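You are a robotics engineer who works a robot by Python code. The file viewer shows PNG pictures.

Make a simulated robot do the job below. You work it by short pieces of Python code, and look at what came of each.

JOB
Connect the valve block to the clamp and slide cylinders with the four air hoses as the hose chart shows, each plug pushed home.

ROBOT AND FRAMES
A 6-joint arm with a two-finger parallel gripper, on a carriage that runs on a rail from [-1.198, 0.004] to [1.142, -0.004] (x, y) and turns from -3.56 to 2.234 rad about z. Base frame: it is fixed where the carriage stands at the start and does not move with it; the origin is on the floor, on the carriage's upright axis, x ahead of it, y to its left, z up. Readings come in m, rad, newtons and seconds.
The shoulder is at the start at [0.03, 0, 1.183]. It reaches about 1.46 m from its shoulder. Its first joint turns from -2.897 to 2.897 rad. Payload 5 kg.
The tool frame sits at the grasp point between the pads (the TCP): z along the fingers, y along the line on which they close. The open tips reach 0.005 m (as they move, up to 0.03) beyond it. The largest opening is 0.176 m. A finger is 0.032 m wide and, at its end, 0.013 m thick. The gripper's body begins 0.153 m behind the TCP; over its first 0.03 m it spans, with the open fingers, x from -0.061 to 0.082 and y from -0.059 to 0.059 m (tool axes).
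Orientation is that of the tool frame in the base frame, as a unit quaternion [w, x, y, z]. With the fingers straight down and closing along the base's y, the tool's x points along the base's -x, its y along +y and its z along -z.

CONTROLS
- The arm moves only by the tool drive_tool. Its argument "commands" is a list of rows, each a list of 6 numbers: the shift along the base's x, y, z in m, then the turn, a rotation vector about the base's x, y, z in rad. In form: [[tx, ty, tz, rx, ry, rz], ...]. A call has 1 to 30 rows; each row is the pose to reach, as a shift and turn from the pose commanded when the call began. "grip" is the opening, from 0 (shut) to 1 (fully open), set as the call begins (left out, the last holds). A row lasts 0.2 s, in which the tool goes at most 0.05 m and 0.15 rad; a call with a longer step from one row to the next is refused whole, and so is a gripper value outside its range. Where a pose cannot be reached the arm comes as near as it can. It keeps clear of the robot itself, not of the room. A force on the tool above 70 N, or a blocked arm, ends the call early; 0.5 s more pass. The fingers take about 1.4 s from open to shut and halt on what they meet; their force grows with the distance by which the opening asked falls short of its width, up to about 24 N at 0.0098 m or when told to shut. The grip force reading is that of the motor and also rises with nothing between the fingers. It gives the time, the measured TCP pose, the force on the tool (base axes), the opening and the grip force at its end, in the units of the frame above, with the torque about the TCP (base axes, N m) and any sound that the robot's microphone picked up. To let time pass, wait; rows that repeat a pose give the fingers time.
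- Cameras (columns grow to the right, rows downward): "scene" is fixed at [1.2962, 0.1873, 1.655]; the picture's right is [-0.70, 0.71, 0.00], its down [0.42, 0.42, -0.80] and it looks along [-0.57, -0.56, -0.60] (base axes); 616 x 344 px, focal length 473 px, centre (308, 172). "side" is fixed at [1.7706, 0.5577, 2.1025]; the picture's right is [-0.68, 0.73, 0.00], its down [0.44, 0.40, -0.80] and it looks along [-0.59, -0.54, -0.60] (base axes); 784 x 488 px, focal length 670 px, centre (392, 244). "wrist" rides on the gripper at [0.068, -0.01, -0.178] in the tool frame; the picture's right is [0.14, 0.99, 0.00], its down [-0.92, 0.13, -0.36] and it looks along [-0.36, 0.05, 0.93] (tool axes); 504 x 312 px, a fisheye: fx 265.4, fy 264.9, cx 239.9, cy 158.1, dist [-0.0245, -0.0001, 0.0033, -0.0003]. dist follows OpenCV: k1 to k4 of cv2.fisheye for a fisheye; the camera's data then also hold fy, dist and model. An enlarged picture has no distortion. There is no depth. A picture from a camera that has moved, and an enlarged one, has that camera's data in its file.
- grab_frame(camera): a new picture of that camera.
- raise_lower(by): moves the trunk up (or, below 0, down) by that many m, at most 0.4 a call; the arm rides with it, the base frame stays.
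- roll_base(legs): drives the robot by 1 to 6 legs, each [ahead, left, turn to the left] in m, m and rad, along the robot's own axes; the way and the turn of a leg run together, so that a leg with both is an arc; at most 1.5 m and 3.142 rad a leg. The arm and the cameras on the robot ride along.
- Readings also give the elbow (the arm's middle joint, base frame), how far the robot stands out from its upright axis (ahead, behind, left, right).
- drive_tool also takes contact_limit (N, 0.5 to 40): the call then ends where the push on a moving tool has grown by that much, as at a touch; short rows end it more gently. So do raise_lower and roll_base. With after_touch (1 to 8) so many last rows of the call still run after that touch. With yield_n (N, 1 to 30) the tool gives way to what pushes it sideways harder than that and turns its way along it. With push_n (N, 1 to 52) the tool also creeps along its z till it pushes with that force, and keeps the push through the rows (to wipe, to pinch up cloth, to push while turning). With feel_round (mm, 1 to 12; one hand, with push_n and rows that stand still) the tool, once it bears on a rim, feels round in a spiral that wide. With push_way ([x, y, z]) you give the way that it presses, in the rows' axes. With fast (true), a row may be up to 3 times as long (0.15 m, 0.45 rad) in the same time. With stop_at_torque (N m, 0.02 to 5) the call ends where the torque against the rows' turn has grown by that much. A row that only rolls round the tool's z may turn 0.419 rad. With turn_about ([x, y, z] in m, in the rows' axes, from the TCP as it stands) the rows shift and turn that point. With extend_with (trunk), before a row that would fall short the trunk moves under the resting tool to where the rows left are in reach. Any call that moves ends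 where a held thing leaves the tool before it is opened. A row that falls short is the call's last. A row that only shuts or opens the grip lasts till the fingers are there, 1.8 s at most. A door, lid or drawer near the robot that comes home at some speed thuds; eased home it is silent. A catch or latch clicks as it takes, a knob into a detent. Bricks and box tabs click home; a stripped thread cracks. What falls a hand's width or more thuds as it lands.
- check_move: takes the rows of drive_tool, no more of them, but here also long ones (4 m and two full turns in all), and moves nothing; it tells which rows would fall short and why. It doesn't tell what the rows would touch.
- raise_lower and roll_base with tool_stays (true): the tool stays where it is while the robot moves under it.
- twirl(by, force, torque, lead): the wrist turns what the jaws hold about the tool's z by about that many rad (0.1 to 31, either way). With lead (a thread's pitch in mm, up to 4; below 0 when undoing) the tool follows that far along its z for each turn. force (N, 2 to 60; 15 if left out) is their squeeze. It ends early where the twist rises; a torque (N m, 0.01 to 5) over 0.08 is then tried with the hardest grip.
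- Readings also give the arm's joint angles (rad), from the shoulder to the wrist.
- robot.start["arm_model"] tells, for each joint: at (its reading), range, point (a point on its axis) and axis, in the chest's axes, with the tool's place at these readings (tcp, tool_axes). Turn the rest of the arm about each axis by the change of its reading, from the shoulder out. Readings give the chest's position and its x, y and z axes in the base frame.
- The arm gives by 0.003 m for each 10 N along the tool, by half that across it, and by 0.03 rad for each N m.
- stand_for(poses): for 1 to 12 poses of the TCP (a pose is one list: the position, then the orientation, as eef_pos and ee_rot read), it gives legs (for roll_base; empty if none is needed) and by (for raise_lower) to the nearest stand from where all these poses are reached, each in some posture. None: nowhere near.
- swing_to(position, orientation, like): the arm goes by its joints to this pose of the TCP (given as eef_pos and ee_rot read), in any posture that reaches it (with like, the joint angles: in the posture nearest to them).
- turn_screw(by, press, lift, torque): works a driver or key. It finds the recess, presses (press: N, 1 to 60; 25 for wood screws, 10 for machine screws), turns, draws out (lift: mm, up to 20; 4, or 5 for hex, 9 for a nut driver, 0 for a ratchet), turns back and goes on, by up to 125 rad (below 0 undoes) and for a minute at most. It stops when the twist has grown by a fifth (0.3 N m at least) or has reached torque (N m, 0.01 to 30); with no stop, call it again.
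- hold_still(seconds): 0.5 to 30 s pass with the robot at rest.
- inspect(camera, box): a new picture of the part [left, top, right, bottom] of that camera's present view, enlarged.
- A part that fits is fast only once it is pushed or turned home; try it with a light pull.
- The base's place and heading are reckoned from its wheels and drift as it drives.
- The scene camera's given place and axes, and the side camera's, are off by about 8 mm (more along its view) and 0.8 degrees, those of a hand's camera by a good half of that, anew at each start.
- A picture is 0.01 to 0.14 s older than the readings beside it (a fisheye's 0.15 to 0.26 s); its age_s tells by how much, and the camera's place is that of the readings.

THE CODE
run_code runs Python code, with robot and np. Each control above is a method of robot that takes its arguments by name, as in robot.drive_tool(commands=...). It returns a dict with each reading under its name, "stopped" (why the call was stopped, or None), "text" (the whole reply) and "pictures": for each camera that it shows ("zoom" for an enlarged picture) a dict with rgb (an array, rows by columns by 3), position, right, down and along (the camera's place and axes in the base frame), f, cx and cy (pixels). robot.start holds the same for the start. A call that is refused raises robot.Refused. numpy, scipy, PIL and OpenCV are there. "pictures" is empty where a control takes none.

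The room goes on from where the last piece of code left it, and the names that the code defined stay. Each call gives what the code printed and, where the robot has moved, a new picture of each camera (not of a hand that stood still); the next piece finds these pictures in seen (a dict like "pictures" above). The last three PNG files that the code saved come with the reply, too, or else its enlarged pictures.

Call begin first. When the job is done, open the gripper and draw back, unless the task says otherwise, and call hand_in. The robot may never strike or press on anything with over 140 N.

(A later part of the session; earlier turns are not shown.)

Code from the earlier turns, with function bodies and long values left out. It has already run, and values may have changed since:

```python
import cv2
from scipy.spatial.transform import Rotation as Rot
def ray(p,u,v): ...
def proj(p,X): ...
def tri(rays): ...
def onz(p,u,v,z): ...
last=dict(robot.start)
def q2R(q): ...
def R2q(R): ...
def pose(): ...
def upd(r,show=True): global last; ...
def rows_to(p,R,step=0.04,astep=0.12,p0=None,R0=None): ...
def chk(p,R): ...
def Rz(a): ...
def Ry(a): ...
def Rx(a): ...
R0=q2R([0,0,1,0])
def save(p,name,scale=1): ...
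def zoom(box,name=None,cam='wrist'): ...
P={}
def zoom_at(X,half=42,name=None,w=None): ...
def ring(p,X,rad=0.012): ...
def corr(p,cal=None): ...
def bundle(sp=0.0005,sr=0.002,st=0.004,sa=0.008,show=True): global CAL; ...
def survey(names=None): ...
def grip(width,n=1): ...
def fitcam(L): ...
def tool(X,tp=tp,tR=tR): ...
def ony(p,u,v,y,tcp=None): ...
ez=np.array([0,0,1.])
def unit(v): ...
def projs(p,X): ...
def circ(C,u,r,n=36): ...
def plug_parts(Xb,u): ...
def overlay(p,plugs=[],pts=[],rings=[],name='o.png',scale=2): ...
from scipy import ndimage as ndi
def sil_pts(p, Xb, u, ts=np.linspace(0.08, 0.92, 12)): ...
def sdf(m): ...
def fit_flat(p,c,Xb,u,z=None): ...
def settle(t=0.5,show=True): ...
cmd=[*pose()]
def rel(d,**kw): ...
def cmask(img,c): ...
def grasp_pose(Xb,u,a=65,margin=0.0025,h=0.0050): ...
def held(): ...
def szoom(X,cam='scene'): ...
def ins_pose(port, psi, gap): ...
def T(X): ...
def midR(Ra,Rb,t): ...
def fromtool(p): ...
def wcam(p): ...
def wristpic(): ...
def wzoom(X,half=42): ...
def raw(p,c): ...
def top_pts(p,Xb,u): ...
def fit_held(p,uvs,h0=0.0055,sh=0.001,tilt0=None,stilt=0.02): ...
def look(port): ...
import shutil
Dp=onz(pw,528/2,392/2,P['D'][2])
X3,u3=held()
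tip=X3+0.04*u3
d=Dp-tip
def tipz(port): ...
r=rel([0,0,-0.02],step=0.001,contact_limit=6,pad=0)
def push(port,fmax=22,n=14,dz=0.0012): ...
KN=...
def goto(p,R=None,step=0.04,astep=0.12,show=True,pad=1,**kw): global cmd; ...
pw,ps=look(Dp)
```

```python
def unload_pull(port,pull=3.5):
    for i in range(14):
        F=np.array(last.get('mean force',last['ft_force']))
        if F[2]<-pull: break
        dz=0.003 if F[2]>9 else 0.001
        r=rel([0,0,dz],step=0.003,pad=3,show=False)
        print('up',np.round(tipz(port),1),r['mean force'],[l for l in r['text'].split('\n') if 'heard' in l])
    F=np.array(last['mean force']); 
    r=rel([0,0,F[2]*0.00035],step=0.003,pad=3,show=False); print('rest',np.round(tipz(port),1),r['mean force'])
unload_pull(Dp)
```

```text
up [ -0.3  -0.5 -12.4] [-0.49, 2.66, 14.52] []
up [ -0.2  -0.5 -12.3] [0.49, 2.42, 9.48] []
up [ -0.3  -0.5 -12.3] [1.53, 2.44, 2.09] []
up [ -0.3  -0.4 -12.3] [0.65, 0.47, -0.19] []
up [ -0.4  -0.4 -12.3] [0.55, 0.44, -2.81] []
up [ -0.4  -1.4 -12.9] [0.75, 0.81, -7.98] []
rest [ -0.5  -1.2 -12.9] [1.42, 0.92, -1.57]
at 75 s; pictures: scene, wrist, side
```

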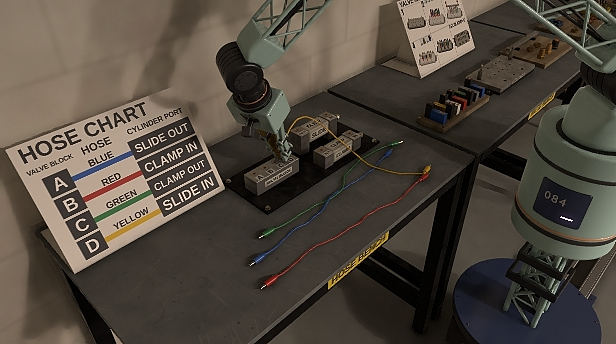

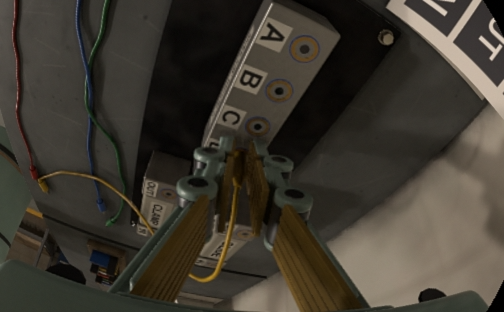

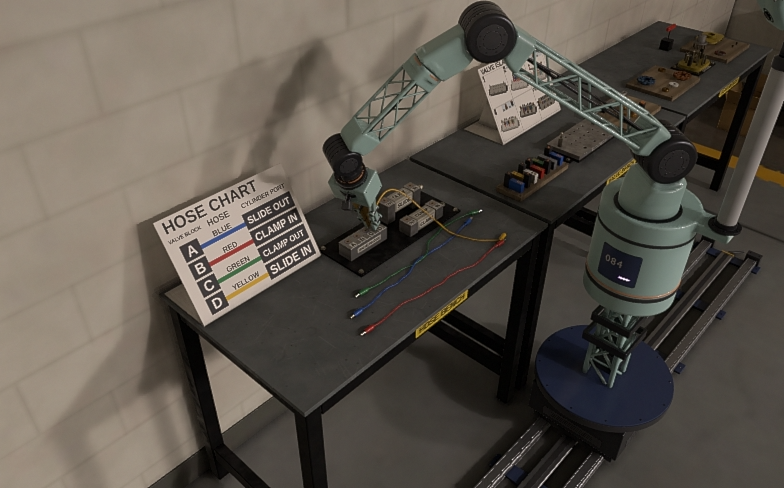

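```python
def release():
    grip(0.022)
    z=cmd[1][:,2]
    rel(-z*0.012,step=0.004)
    rel(-z*0.07,step=0.012,grip=0.03/0.176)
    settle(0.5,False)
release()
home={}; home['D']=Dp+[0,0,0.0277]
overlay(szoom(Dp+[0,0,0.015]),name='a.png')
p=wzoom(Dp+[0,0,0.015]); overlay(p,name='b.png')
save(zoom([330,120,460,200],None,'scene'),'c.png',2)
```

```text
t 75.3 pos [0.577, -0.6153, 0.9365] q [0.03, 0.966, 0.125, -0.224] F [-0.3, -0.3, 1.7] M [0.01, 0.03, 0.0] w 0.0213 gf 0.1 stop None {}
t 76.4 pos [0.583, -0.6138, 0.9449] q [0.031, 0.966, 0.125, -0.223] F [-0.1, -0.3, -1.5] M [-0.02, 0.04, -0.02] w 0.0213 gf 0.0 stop None {}
t 78.1 pos [0.6123, -0.6051, 1.0102] q [0.031, 0.966, 0.126, -0.222] F [0.3, 0.0, -0.8] M [0.04, 0.01, 0.01] w 0.0295 gf 0.1 stop None {}
at 79 s; pictures: scene, wrist, side, a.png, b.png, c.png
```

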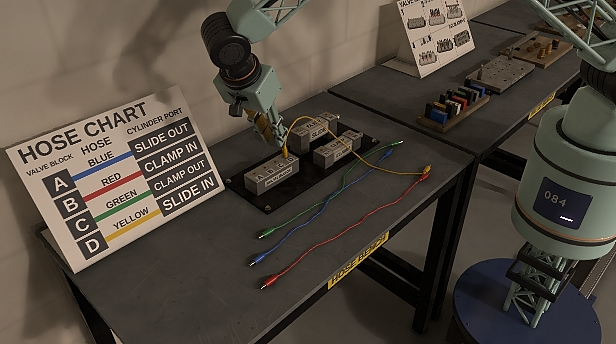

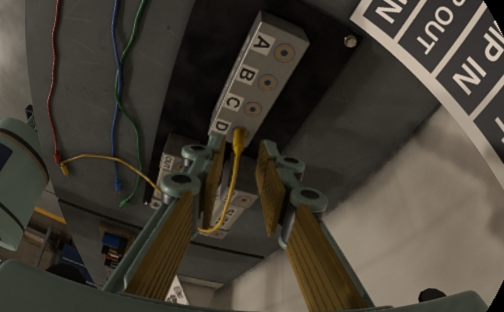

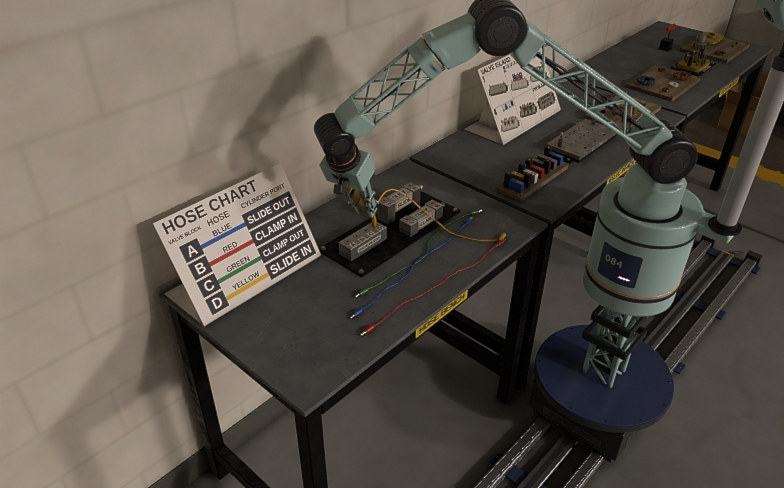

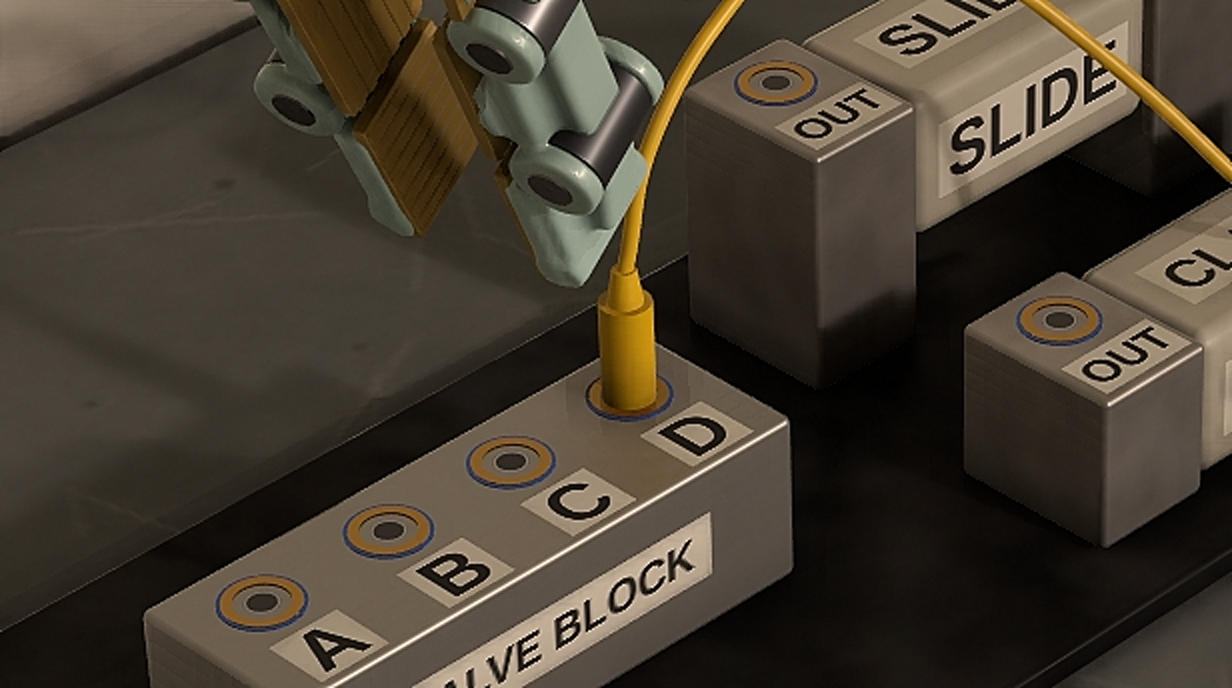

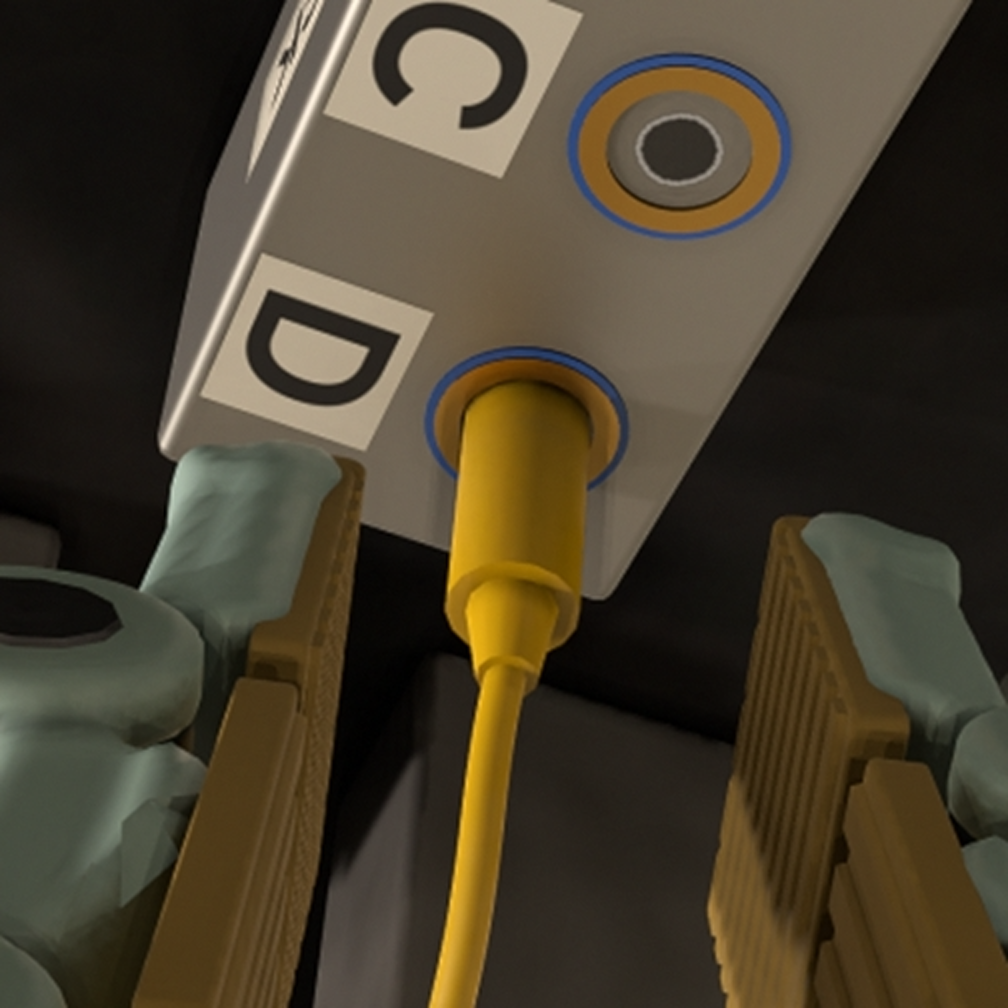

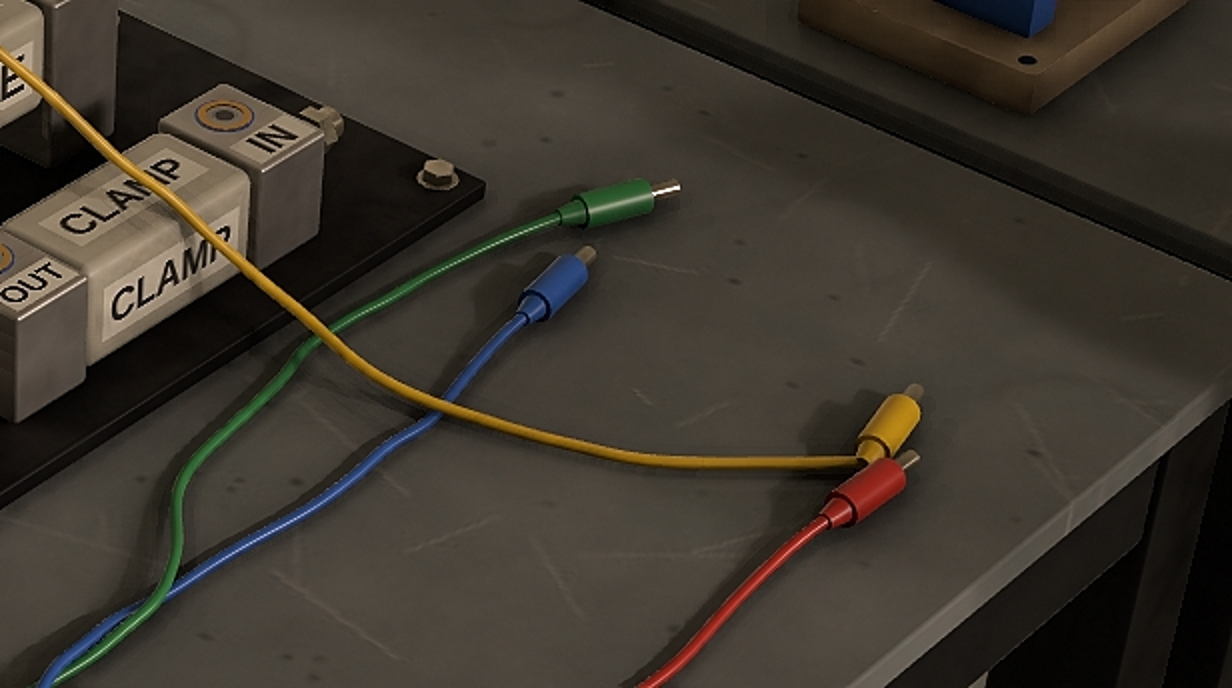

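```python
goto([0.62,-0.55,1.13],step=0.03,pad=0)
Rl=Ry(20)@R0
chk([0.45,-0.45,1.13],Rz(-90)@R0)
goto([0.45,-0.45,1.15],Rz(-80)@R0,pad=0,grip=0.12/0.176)
goto([0.33,-0.42,1.08],Ry(15)@R0); settle()
print(last['joint angles'])
w=wristpic(); save(w,'a.png',2)
pz=wzoom([0.27,-0.41,0.857],80); save(pz,'b.png',2)
```

```text
t 80.1 pos [0.6208, -0.5499, 1.1294] q [0.033, 0.966, 0.127, -0.222] F [-0.2, 0.0, 0.0] M [0.08, 0.05, -0.04] w 0.0295 gf 0.1 stop None {}
every row is in reach
t 83.2 pos [0.4485, -0.4497, 1.1499] q [0.001, 0.641, 0.768, -0.001] F [0.0, -0.7, 0.1] M [0.01, -0.02, 0.02] w 0.1203 gf 0.0 stop None {}
t 86.2 pos [0.3292, -0.4201, 1.0774] q [-0.13, -0.001, 0.991, 0.001] F [-0.8, 1.3, 0.5] M [-0.03, -0.02, -0.01] w 0.1203 gf 0.1 stop None {}
t 86.7 pos [0.3293, -0.4202, 1.0773] q [-0.131, 0.0, 0.991, 0.001] F [-0.3, 0.3, -0.5] M [-0.01, 0.02, -0.01] w 0.1203 gf 0.1 stop None {}
[0.829, 0.372, 0.0, 2.197, -0.276, 0.771, -0.611]
at 87 s; pictures: scene, wrist, side, a.png, b.png
```

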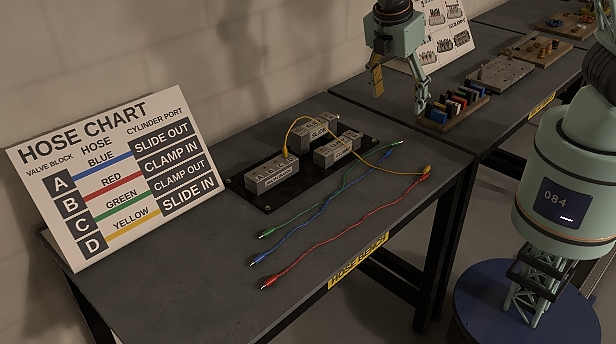

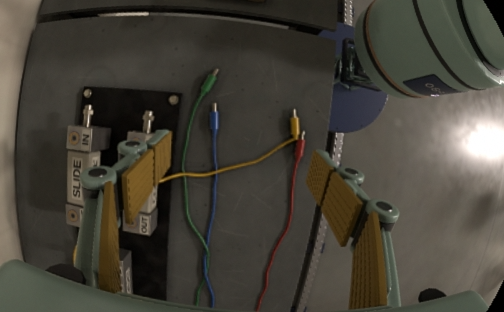

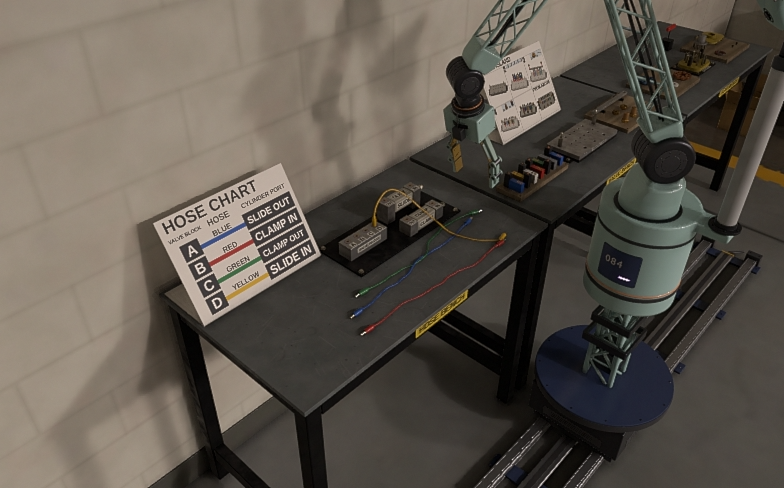

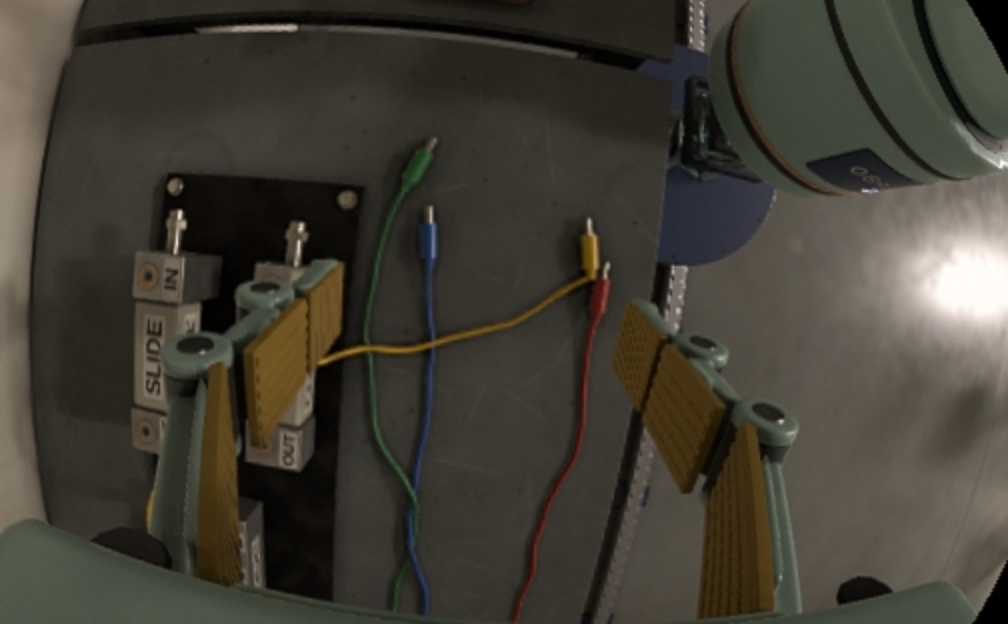

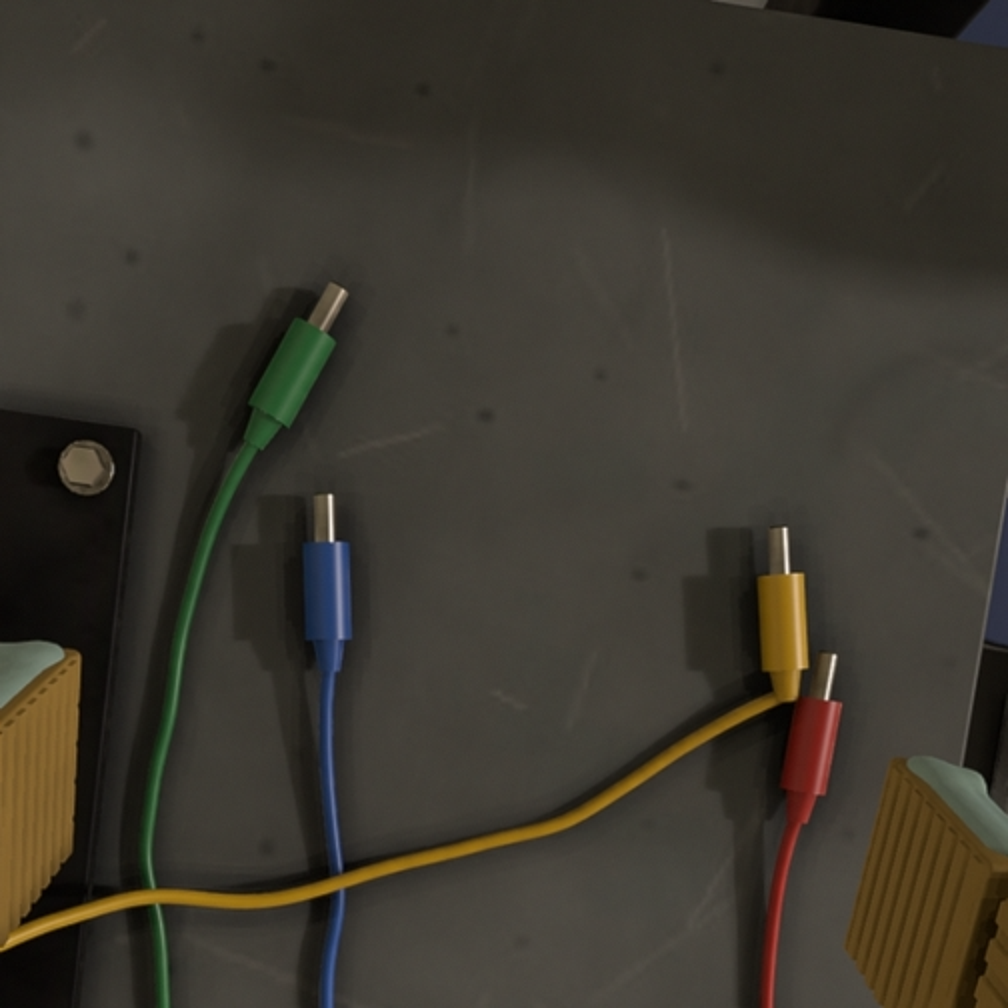

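```python
ZP=0.8555
def from_px(p,back,tip,z=None):
    z=ZP if z is None else z
    a=onz(p,back[0]/2,back[1]/2,z); b=onz(p,tip[0]/2,tip[1]/2,z); return a,unit(b-a)
F={}
for c,(a,b) in dict(g=((269,415),(338,287)),b=((328,640),(323,494)),y=((785,671),(779,527)),r=((803,793),(828,654))).items():
    X,u=from_px(pz,a,b); print(c,X,u); F[c]=fit_flat(pz,c,X,u)
overlay(pz,list(F.values()))
print('edge',onz(pz,1008/2,480/2,0.85),onz(pz,965/2,760/2,0.85),'end',onz(pz,350,1,0.85),onz(pz,504,23,0.85))
```

```text
g [ 0.2422 -0.4795  0.8555] [-0.9298  0.368   0.    ]
fit [ 0.2418 -0.4799] 156.89501714435562 res mean/rms px -0.40398152336569826 0.42142777349944816
b [ 0.3016 -0.4557  0.8555] [-0.9875 -0.1575  0.    ]
fit [ 0.3006 -0.4556] -171.751202606368 res mean/rms px -0.46368407728711103 0.371487875578047
y [ 0.293  -0.3251  0.8555] [-0.9805 -0.1965  0.    ]
fit [ 0.2952 -0.3262] -167.44699109633098 res mean/rms px 1.889541085578661 1.1003110592066512
r [ 0.327  -0.3145  0.8555] [-0.9997  0.023   0.    ]
fit [ 0.3267 -0.3152] 176.4176376170155 res mean/rms px -0.4471629618768726 0.6374431368863883
edge [ 0.23   -0.2678  0.85  ] [ 0.3115 -0.2667  0.85  ] end [ 0.1137 -0.3759  0.85  ] [ 0.1122 -0.2882  0.85  ]
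at 87 s; pictures: o.png
```

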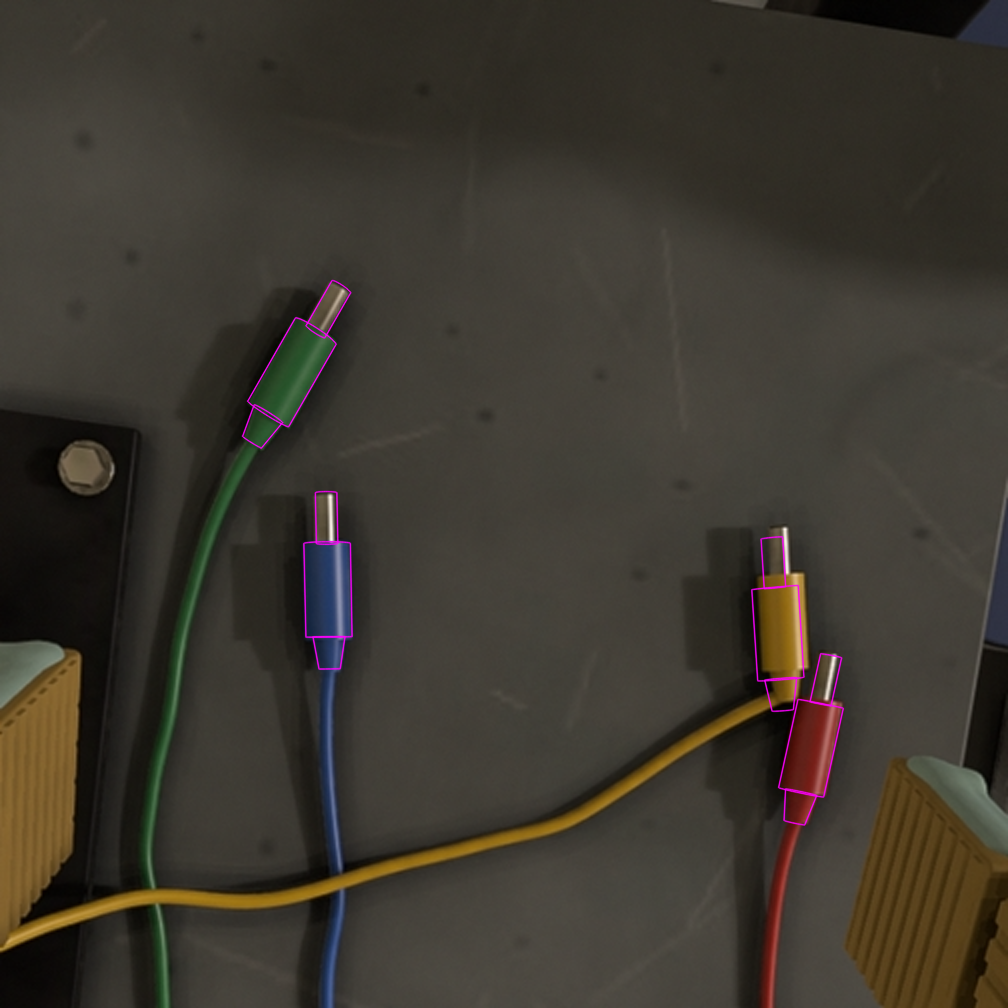

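```python
def cmask(img,c):
    hsv=cv2.cvtColor(cv2.GaussianBlur(img,(0,0),0.7),cv2.COLOR_RGB2HSV).astype(int); H,Sa,V=hsv[...,0],hsv[...,1],hsv[...,2]
    m=dict(y=(H>=15)&(H<=30)&(Sa>125)&(V>25),r=((H<=8)|(H>=170))&(Sa>100)&(V>20),g=(H>=45)&(H<=85)&(Sa>70)&(V>15),b=(H>=98)&(H<=125)&(Sa>60)&(V>18))[c]
    m=ndi.binary_opening(m,iterations=1)
    return ndi.binary_fill_holes(ndi.binary_closing(np.pad(m,8,mode='edge'),iterations=5))[8:-8,8:-8]
def vert_R(u):
    u=unit([u[0],u[1],0]); return np.c_[u,np.cross(-ez,u),-ez]
Xb,u=from_px(pz,(785,671),(779,527))
vp=Xb+0.025*u; vp[2]=0.881; vR=vert_R(u)
goto(vp+[0,0,0.04],vR,grip=0.03/0.176,step=0.03); settle()
p=wzoom(Xb+0.014*u); X2,u2=fit_flat(p,'y',Xb,u); overlay(p,[(X2,u2)])
```

```text
t 88.4 pos [0.2776, -0.3436, 0.9425] q [-0.018, -0.085, 0.996, -0.002] F [-0.6, 0.7, -0.3] M [-0.05, 0.03, -0.02] w 0.0292 gf 0.1 stop None {}
  >> ['out of reach, approached as far as the arm can: row 7 (row 7: joint 3 at its end (1 is at the shoulder); short by 0.029 m and 0.052 rad)']
!! off by [ 0.0091 -0.0135  0.0215]
t 88.9 pos [0.2777, -0.3439, 0.9423] q [-0.018, -0.085, 0.996, -0.001] F [-0.1, -0.6, 0.4] M [0.03, 0.01, -0.01] w 0.0292 gf 0.0 stop None {}
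fit [ 0.2924 -0.325 ] -168.13032980006156 res mean/rms px -9.431048236361095 15.7317138961602
at 89 s; pictures: scene, wrist, side, o.png
```

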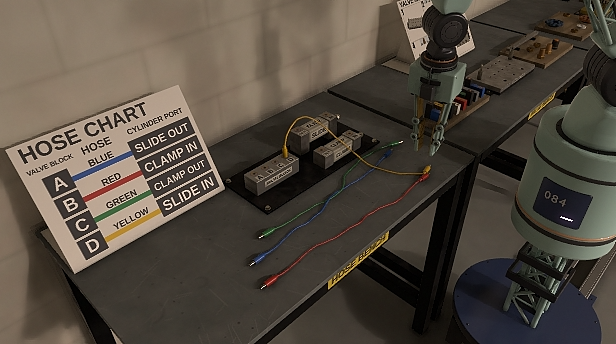

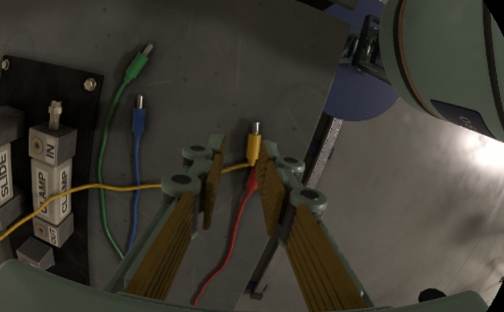

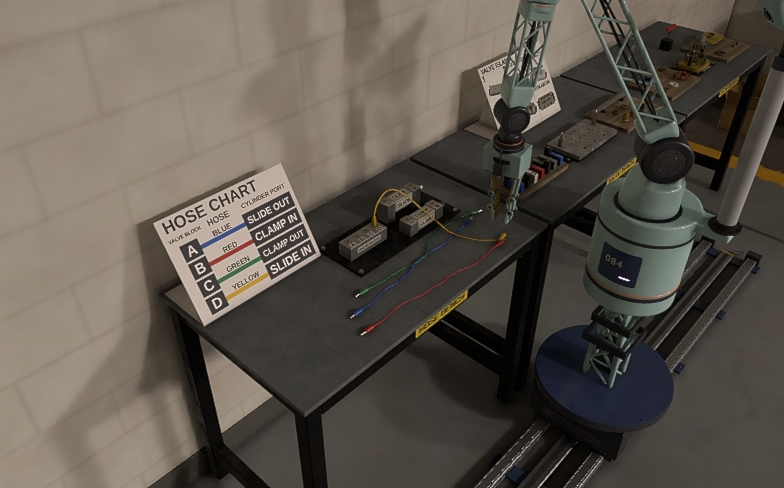

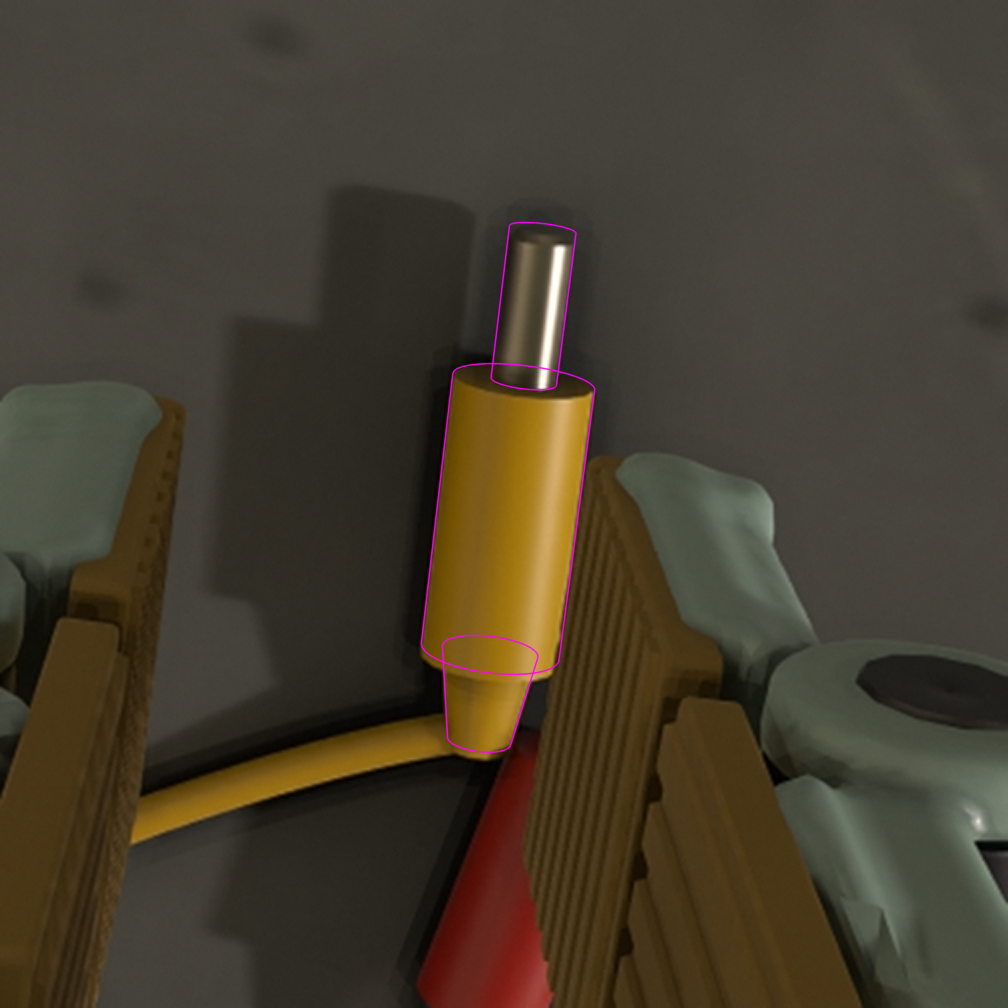

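```python
cmd=[*pose()]
r=upd(robot.raise_lower(by=0.18)); print(r['text'])
settle(); cmd=[*pose()]
Xb,u=X2,u2
vp=Xb+0.025*u; vp[2]=0.881; vR=vert_R(u)
chk(vp,vR)
chk([0.22,-0.39,0.881],vert_R([-1,0,0]))
gp,gR=grasp_pose([0.245,-0.39,ZP],[-1,0,0]); chk(gp,gR)
```

```text
t 91.6 pos [0.2778, -0.3443, 1.1217] q [-0.018, -0.085, 0.996, -0.001] F [0.9, 0.5, -0.3] M [-0.02, 0.01, 0.02] w 0.0292 gf 0.1 stop None {}
time_s: 91.6
eef_pos: [0.2778, -0.3443, 1.1217]
ee_rot: [-0.018, -0.085, 0.996, -0.001]
ft_force: [0.9, 0.5, -0.3]
moment: [-0.02, 0.01, 0.02]
width: 0.0292
grasp_force: 0.1
joint angles: [0.922, 0.473, 0.0, 2.562, -0.257, 0.131, -0.838]
elbow: [0.233, -0.2676, 1.9164]
trunk travel left (down, up): [-0.33, 0.02]
robot x, y, heading: [0.0013, 0.0017, -0.002]
stands out: [1.373, 1.428, 0.352, 0.409]
chest position: [-0.0005, -0.0005, 1.3602]
chest axes: [[1.0, 0.0, 0.0], [0.0, 1.0, 0.0], [0.0, 0.0, 1.0]]
t 92.1 pos [0.2778, -0.3443, 1.1217] q [-0.018, -0.085, 0.996, -0.001] F [0.8, 0.1, 0.3] M [0.02, 0.01, 0.02] w 0.0292 gf 0.0 stop None {}
would fall short: row 1, 2, 3 (row 1: joint 3 at its end (1 is at the shoulder); short by 0.069 m and 0.017 rad; no clear posture reaches the last pose from here; it does with the tool turned by [-0.052, 0.262, 0.0] rad about the base axes; with extend_with the robot looks for a place from which the rows are in reach)
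would fall short: row 1, 2, 3 (row 1: joint 3 at its end (1 is at the shoulder); short by 0.063 m and 0.052 rad; another posture of the arm reaches the last pose; with extend_with the robot looks for a place from which the rows are in reach)
every row is in reach
at 92 s; pictures: scene, wrist, side
```

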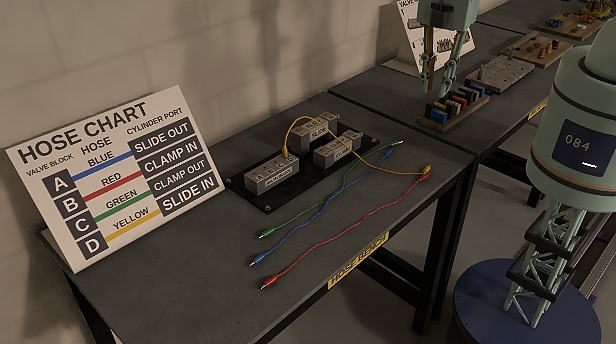

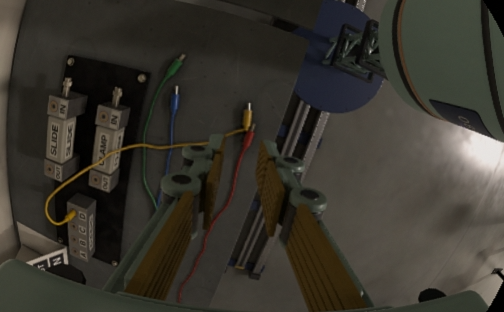

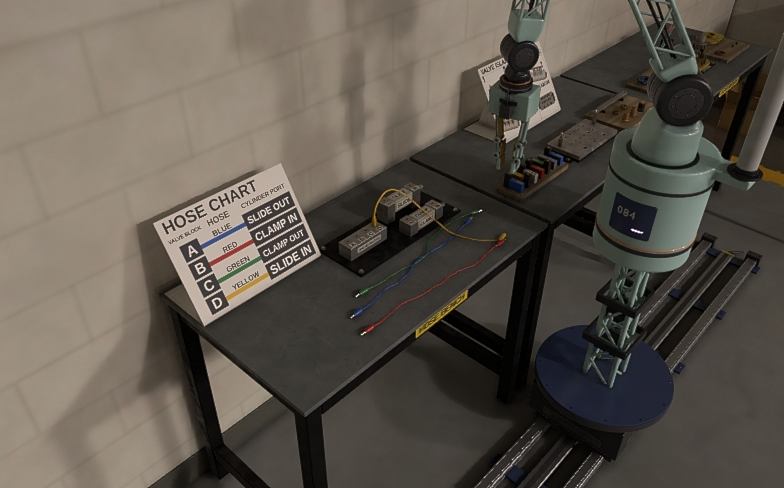

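```python
def lean_pose(Xb,u,a,s,h=0.0045):
    u=unit([u[0],u[1],0]); a=np.radians(a)
    x=np.cos(a)*u+np.sin(a)*ez; z=np.sin(a)*u-np.cos(a)*ez; y=np.cross(z,x)
    C1=np.array(Xb)+s*u-h*ez
    return C1+0.016*x-0.0277*z, np.c_[x,y,z]
vp,vR=lean_pose(Xb,u,22,0.013); print(vp)
goto([vp[0],vp[1],1.13],vR)
r=upd(robot.raise_lower(by=-0.177)); settle(); cmd=[*pose()]
chk(vp,vR)
goto(vp+[0,0,0.025],vR,grip=0.028/0.176,step=0.02); settle()
p=wzoom(Xb+0.014*u); overlay(p,[(Xb,u)])
```

```text
[ 0.2753 -0.3286  0.8827]
t 93.5 pos [0.2743, -0.3296, 1.1315] q [-0.192, -0.1, 0.976, -0.017] F [0.4, 0.9, -0.4] M [-0.02, 0.06, 0.02] w 0.0292 gf 0.1 stop None {}
t 96.2 pos [0.2742, -0.3289, 0.9538] q [-0.191, -0.1, 0.976, -0.017] F [0.1, 0.6, 0.1] M [-0.02, 0.0, -0.02] w 0.0292 gf 0.2 stop None {}
t 96.7 pos [0.2743, -0.3289, 0.9536] q [-0.191, -0.1, 0.976, -0.017] F [-0.3, 0.0, 0.6] M [-0.02, -0.03, -0.05] w 0.0292 gf 0.1 stop None {}
every row is in reach
t 97.9 pos [0.2774, -0.3282, 0.9072] q [-0.192, -0.103, 0.976, -0.02] F [-0.4, 0.0, -0.1] M [0.0, 0.03, 0.0] w 0.0279 gf 0.1 stop None {}
t 98.4 pos [0.2771, -0.328, 0.9074] q [-0.192, -0.103, 0.976, -0.02] F [-0.1, 0.7, 0.0] M [-0.01, -0.04, 0.03] w 0.0279 gf 0.1 stop None {}
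at 98 s; pictures: scene, wrist, side, o.png
```

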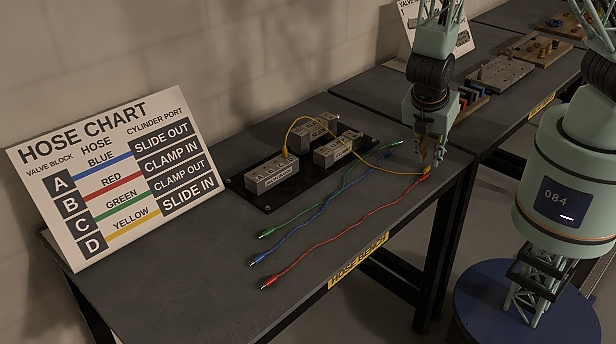

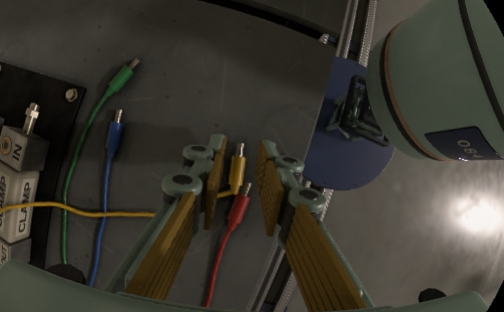

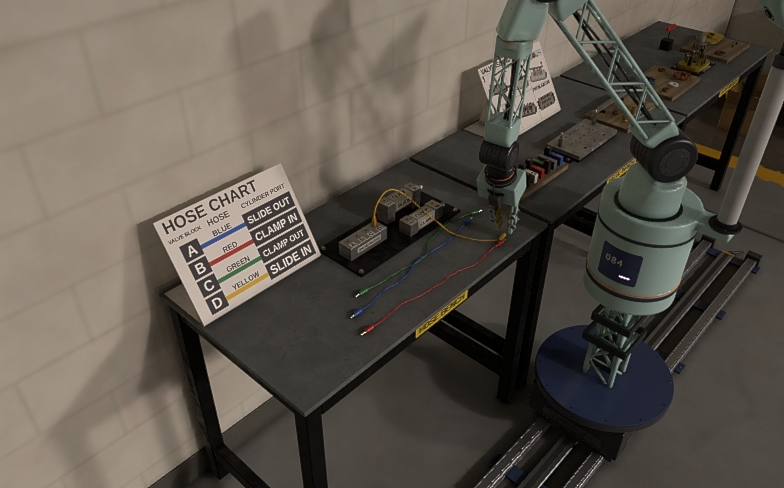

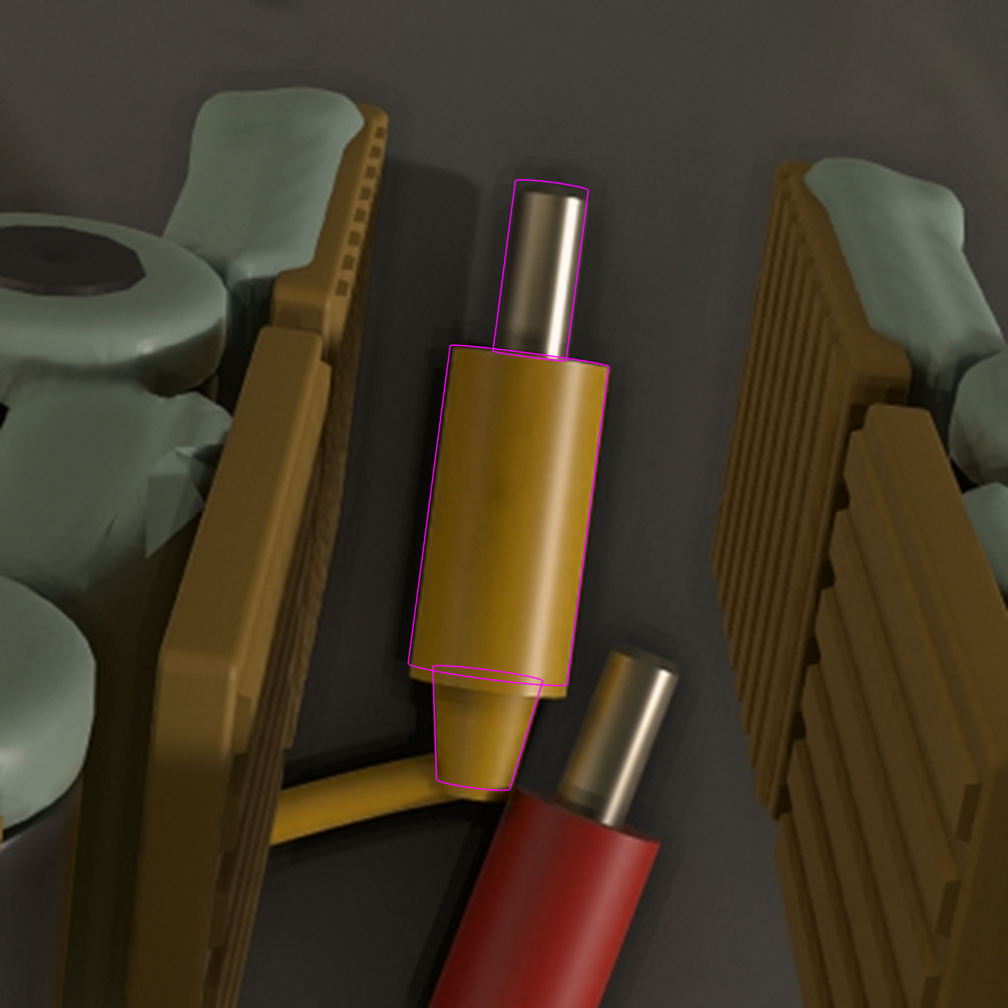

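```python
LB=0.027; LP=0.013
goto(vp+[-0.001,0,0.006],step=0.008)
r=goto(vp+[-0.001,0,-0.002],step=0.001,contact_limit=3,pad=0)
if r['stopped']: rel([0,0,0.001])
grip(0); zg=pose()[0][2]
if 0.011<last['width']<0.015:
    rel([-0.01,-0.005,0.022],step=0.01,pad=0)
    vp2,vR2=lean_pose([0.245,-0.39,ZP],[-1,0.05,0],22,0.013); vp2[2]=zg
    goto(vp2+[0,0,0.02],vR2,step=0.015)
    goto(vp2+[0,0,0.004],step=0.008)
    goto(vp2+[0,0,0.0003],step=0.001,contact_limit=3)
    settle()
    grip(0.03)
    rel([0,0,0.05],step=0.012); settle()
    save(wzoom([0.235,-0.39,ZP],70),'a.png',2)
```

```text
t 99.7 pos [0.2746, -0.3291, 0.8894] q [-0.192, -0.103, 0.976, -0.02] F [0.0, 0.4, -0.1] M [0.03, -0.03, -0.02] w 0.0279 gf 0.1 stop None {}
t 102.0 pos [0.275, -0.3282, 0.8827] q [-0.192, -0.103, 0.976, -0.02] F [0.5, 0.1, 1.1] M [-0.04, 0.03, 0.05] w 0.0279 gf 0.1 stop stopped in row 9: the force on the tool changed by as much as was asked; the commanded pose now lies on the row's line, as far along as the tool got {}
  >> ["stopped in row 9: the force on the tool changed by as much as was asked; the commanded pose now lies on the row's line, as far along as the tool got"]
t 102.5 pos [0.2754, -0.3274, 0.8837] q [-0.19, -0.104, 0.976, -0.02] F [-0.4, 0.6, 1.0] M [-0.03, 0.0, 0.01] w 0.0279 gf 0.1 stop None {}
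t 103.2 pos [0.2755, -0.3275, 0.8836] q [-0.19, -0.104, 0.976, -0.02] F [-0.4, 0.0, -0.3] M [-0.04, -0.01, 0.02] w 0.0127 gf 23.6 stop None {}
t 104.2 pos [0.2656, -0.3338, 0.9055] q [-0.189, -0.104, 0.976, -0.021] F [0.1, 0.5, 0.3] M [0.02, 0.02, 0.0] w 0.0 gf 15.0 stop None {}
t 105.2 pos [0.2549, -0.3494, 0.9045] q [-0.19, -0.069, 0.979, -0.011] F [-1.0, -1.0, -0.6] M [0.21, -0.07, -0.07] w 0.0 gf 17.1 stop stopped in row 3: the held thing left the tool; the commanded pose is now the measured one {}
  >> ['stopped in row 3: the held thing left the tool; the commanded pose is now the measured one']
t 107.2 pos [0.2267, -0.3876, 0.8881] q [-0.19, -0.069, 0.979, -0.011] F [-0.5, 0.3, -0.5] M [0.02, -0.01, -0.02] w 0.0 gf 17.5 stop None {}
t 108.4 pos [0.2267, -0.3874, 0.8835] q [-0.19, -0.069, 0.979, -0.011] F [-1.2, -0.7, -0.8] M [-0.04, -0.02, 0.02] w 0.0 gf 16.9 stop None {}
t 108.9 pos [0.2267, -0.3875, 0.8835] q [-0.19, -0.069, 0.979, -0.011] F [-0.3, 0.7, -0.8] M [0.01, -0.02, -0.01] w 0.0 gf 17.3 stop None {}
t 109.7 pos [0.2267, -0.3887, 0.8845] q [-0.19, -0.069, 0.979, -0.011] F [-0.6, 0.4, -0.6] M [0.01, 0.0, -0.02] w 0.0301 gf 0.0 stop None {}
t 111.4 pos [0.2278, -0.3869, 0.9349] q [-0.19, -0.069, 0.979, -0.011] F [-0.4, 0.0, 0.7] M [0.04, -0.02, -0.01] w 0.0301 gf 0.0 stop None {}
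t 111.9 pos [0.2279, -0.3869, 0.9348] q [-0.19, -0.069, 0.979, -0.011] F [-0.4, -0.8, 0.2] M [0.01, -0.02, -0.01] w 0.0301 gf 0.1 stop None {}
at 112 s; pictures: scene, wrist, side, a.png
```

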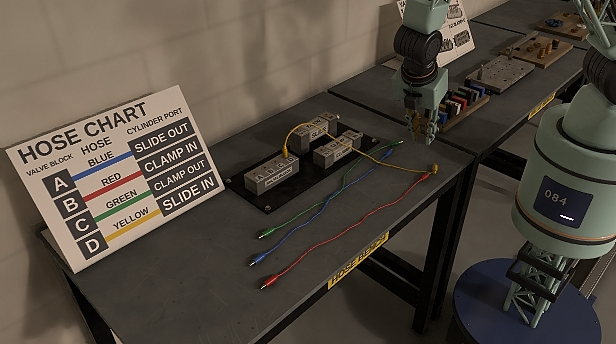

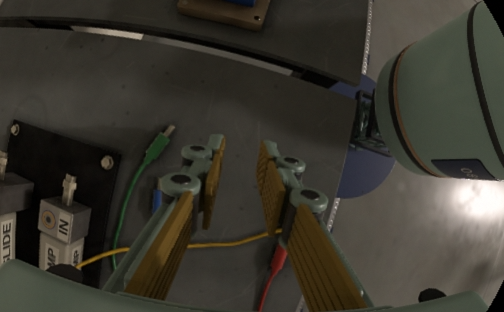

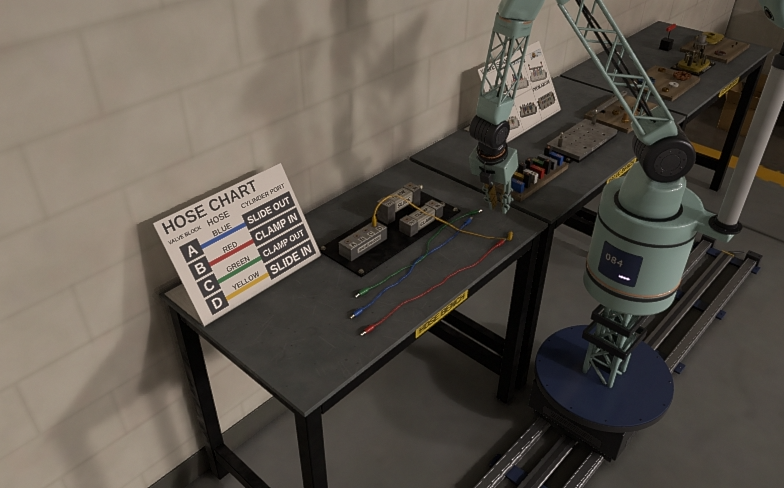

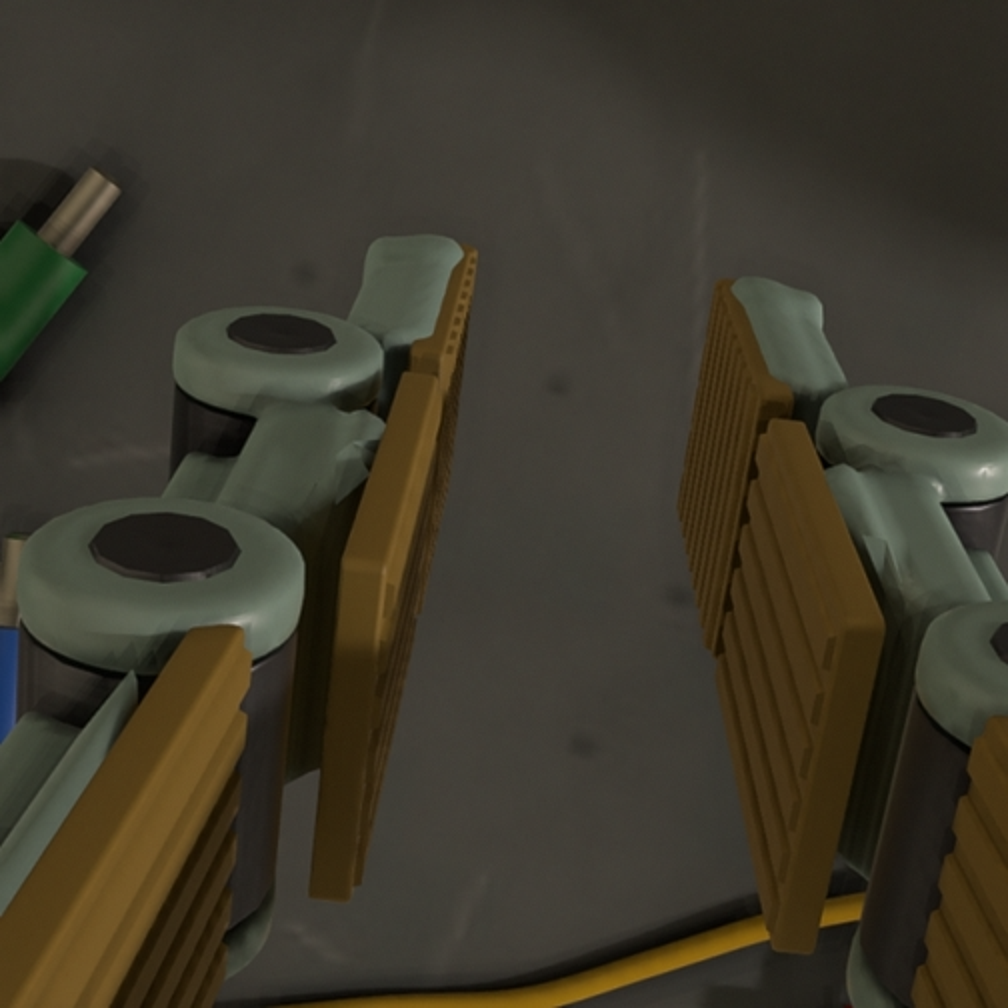

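```python
goto([0.29,-0.34,0.98],Ry(22)@R0,grip=0.10/0.176,step=0.02); settle()
pz=wzoom([0.27,-0.32,ZP],55); save(pz,'a.png',2)
save(szoom([0.28,-0.32,ZP]),'b.png',2)
```

```text
t 113.4 pos [0.2908, -0.3384, 0.9797] q [-0.191, -0.004, 0.982, -0.003] F [-0.2, 0.0, -0.1] M [0.01, -0.01, -0.01] w 0.0992 gf 0.0 stop None {}
t 113.9 pos [0.2907, -0.3383, 0.9797] q [-0.19, -0.004, 0.982, -0.002] F [0.2, 0.3, -0.6] M [0.0, 0.02, -0.01] w 0.0992 gf 0.1 stop None {}
at 114 s; pictures: scene, wrist, side, a.png, b.png
```

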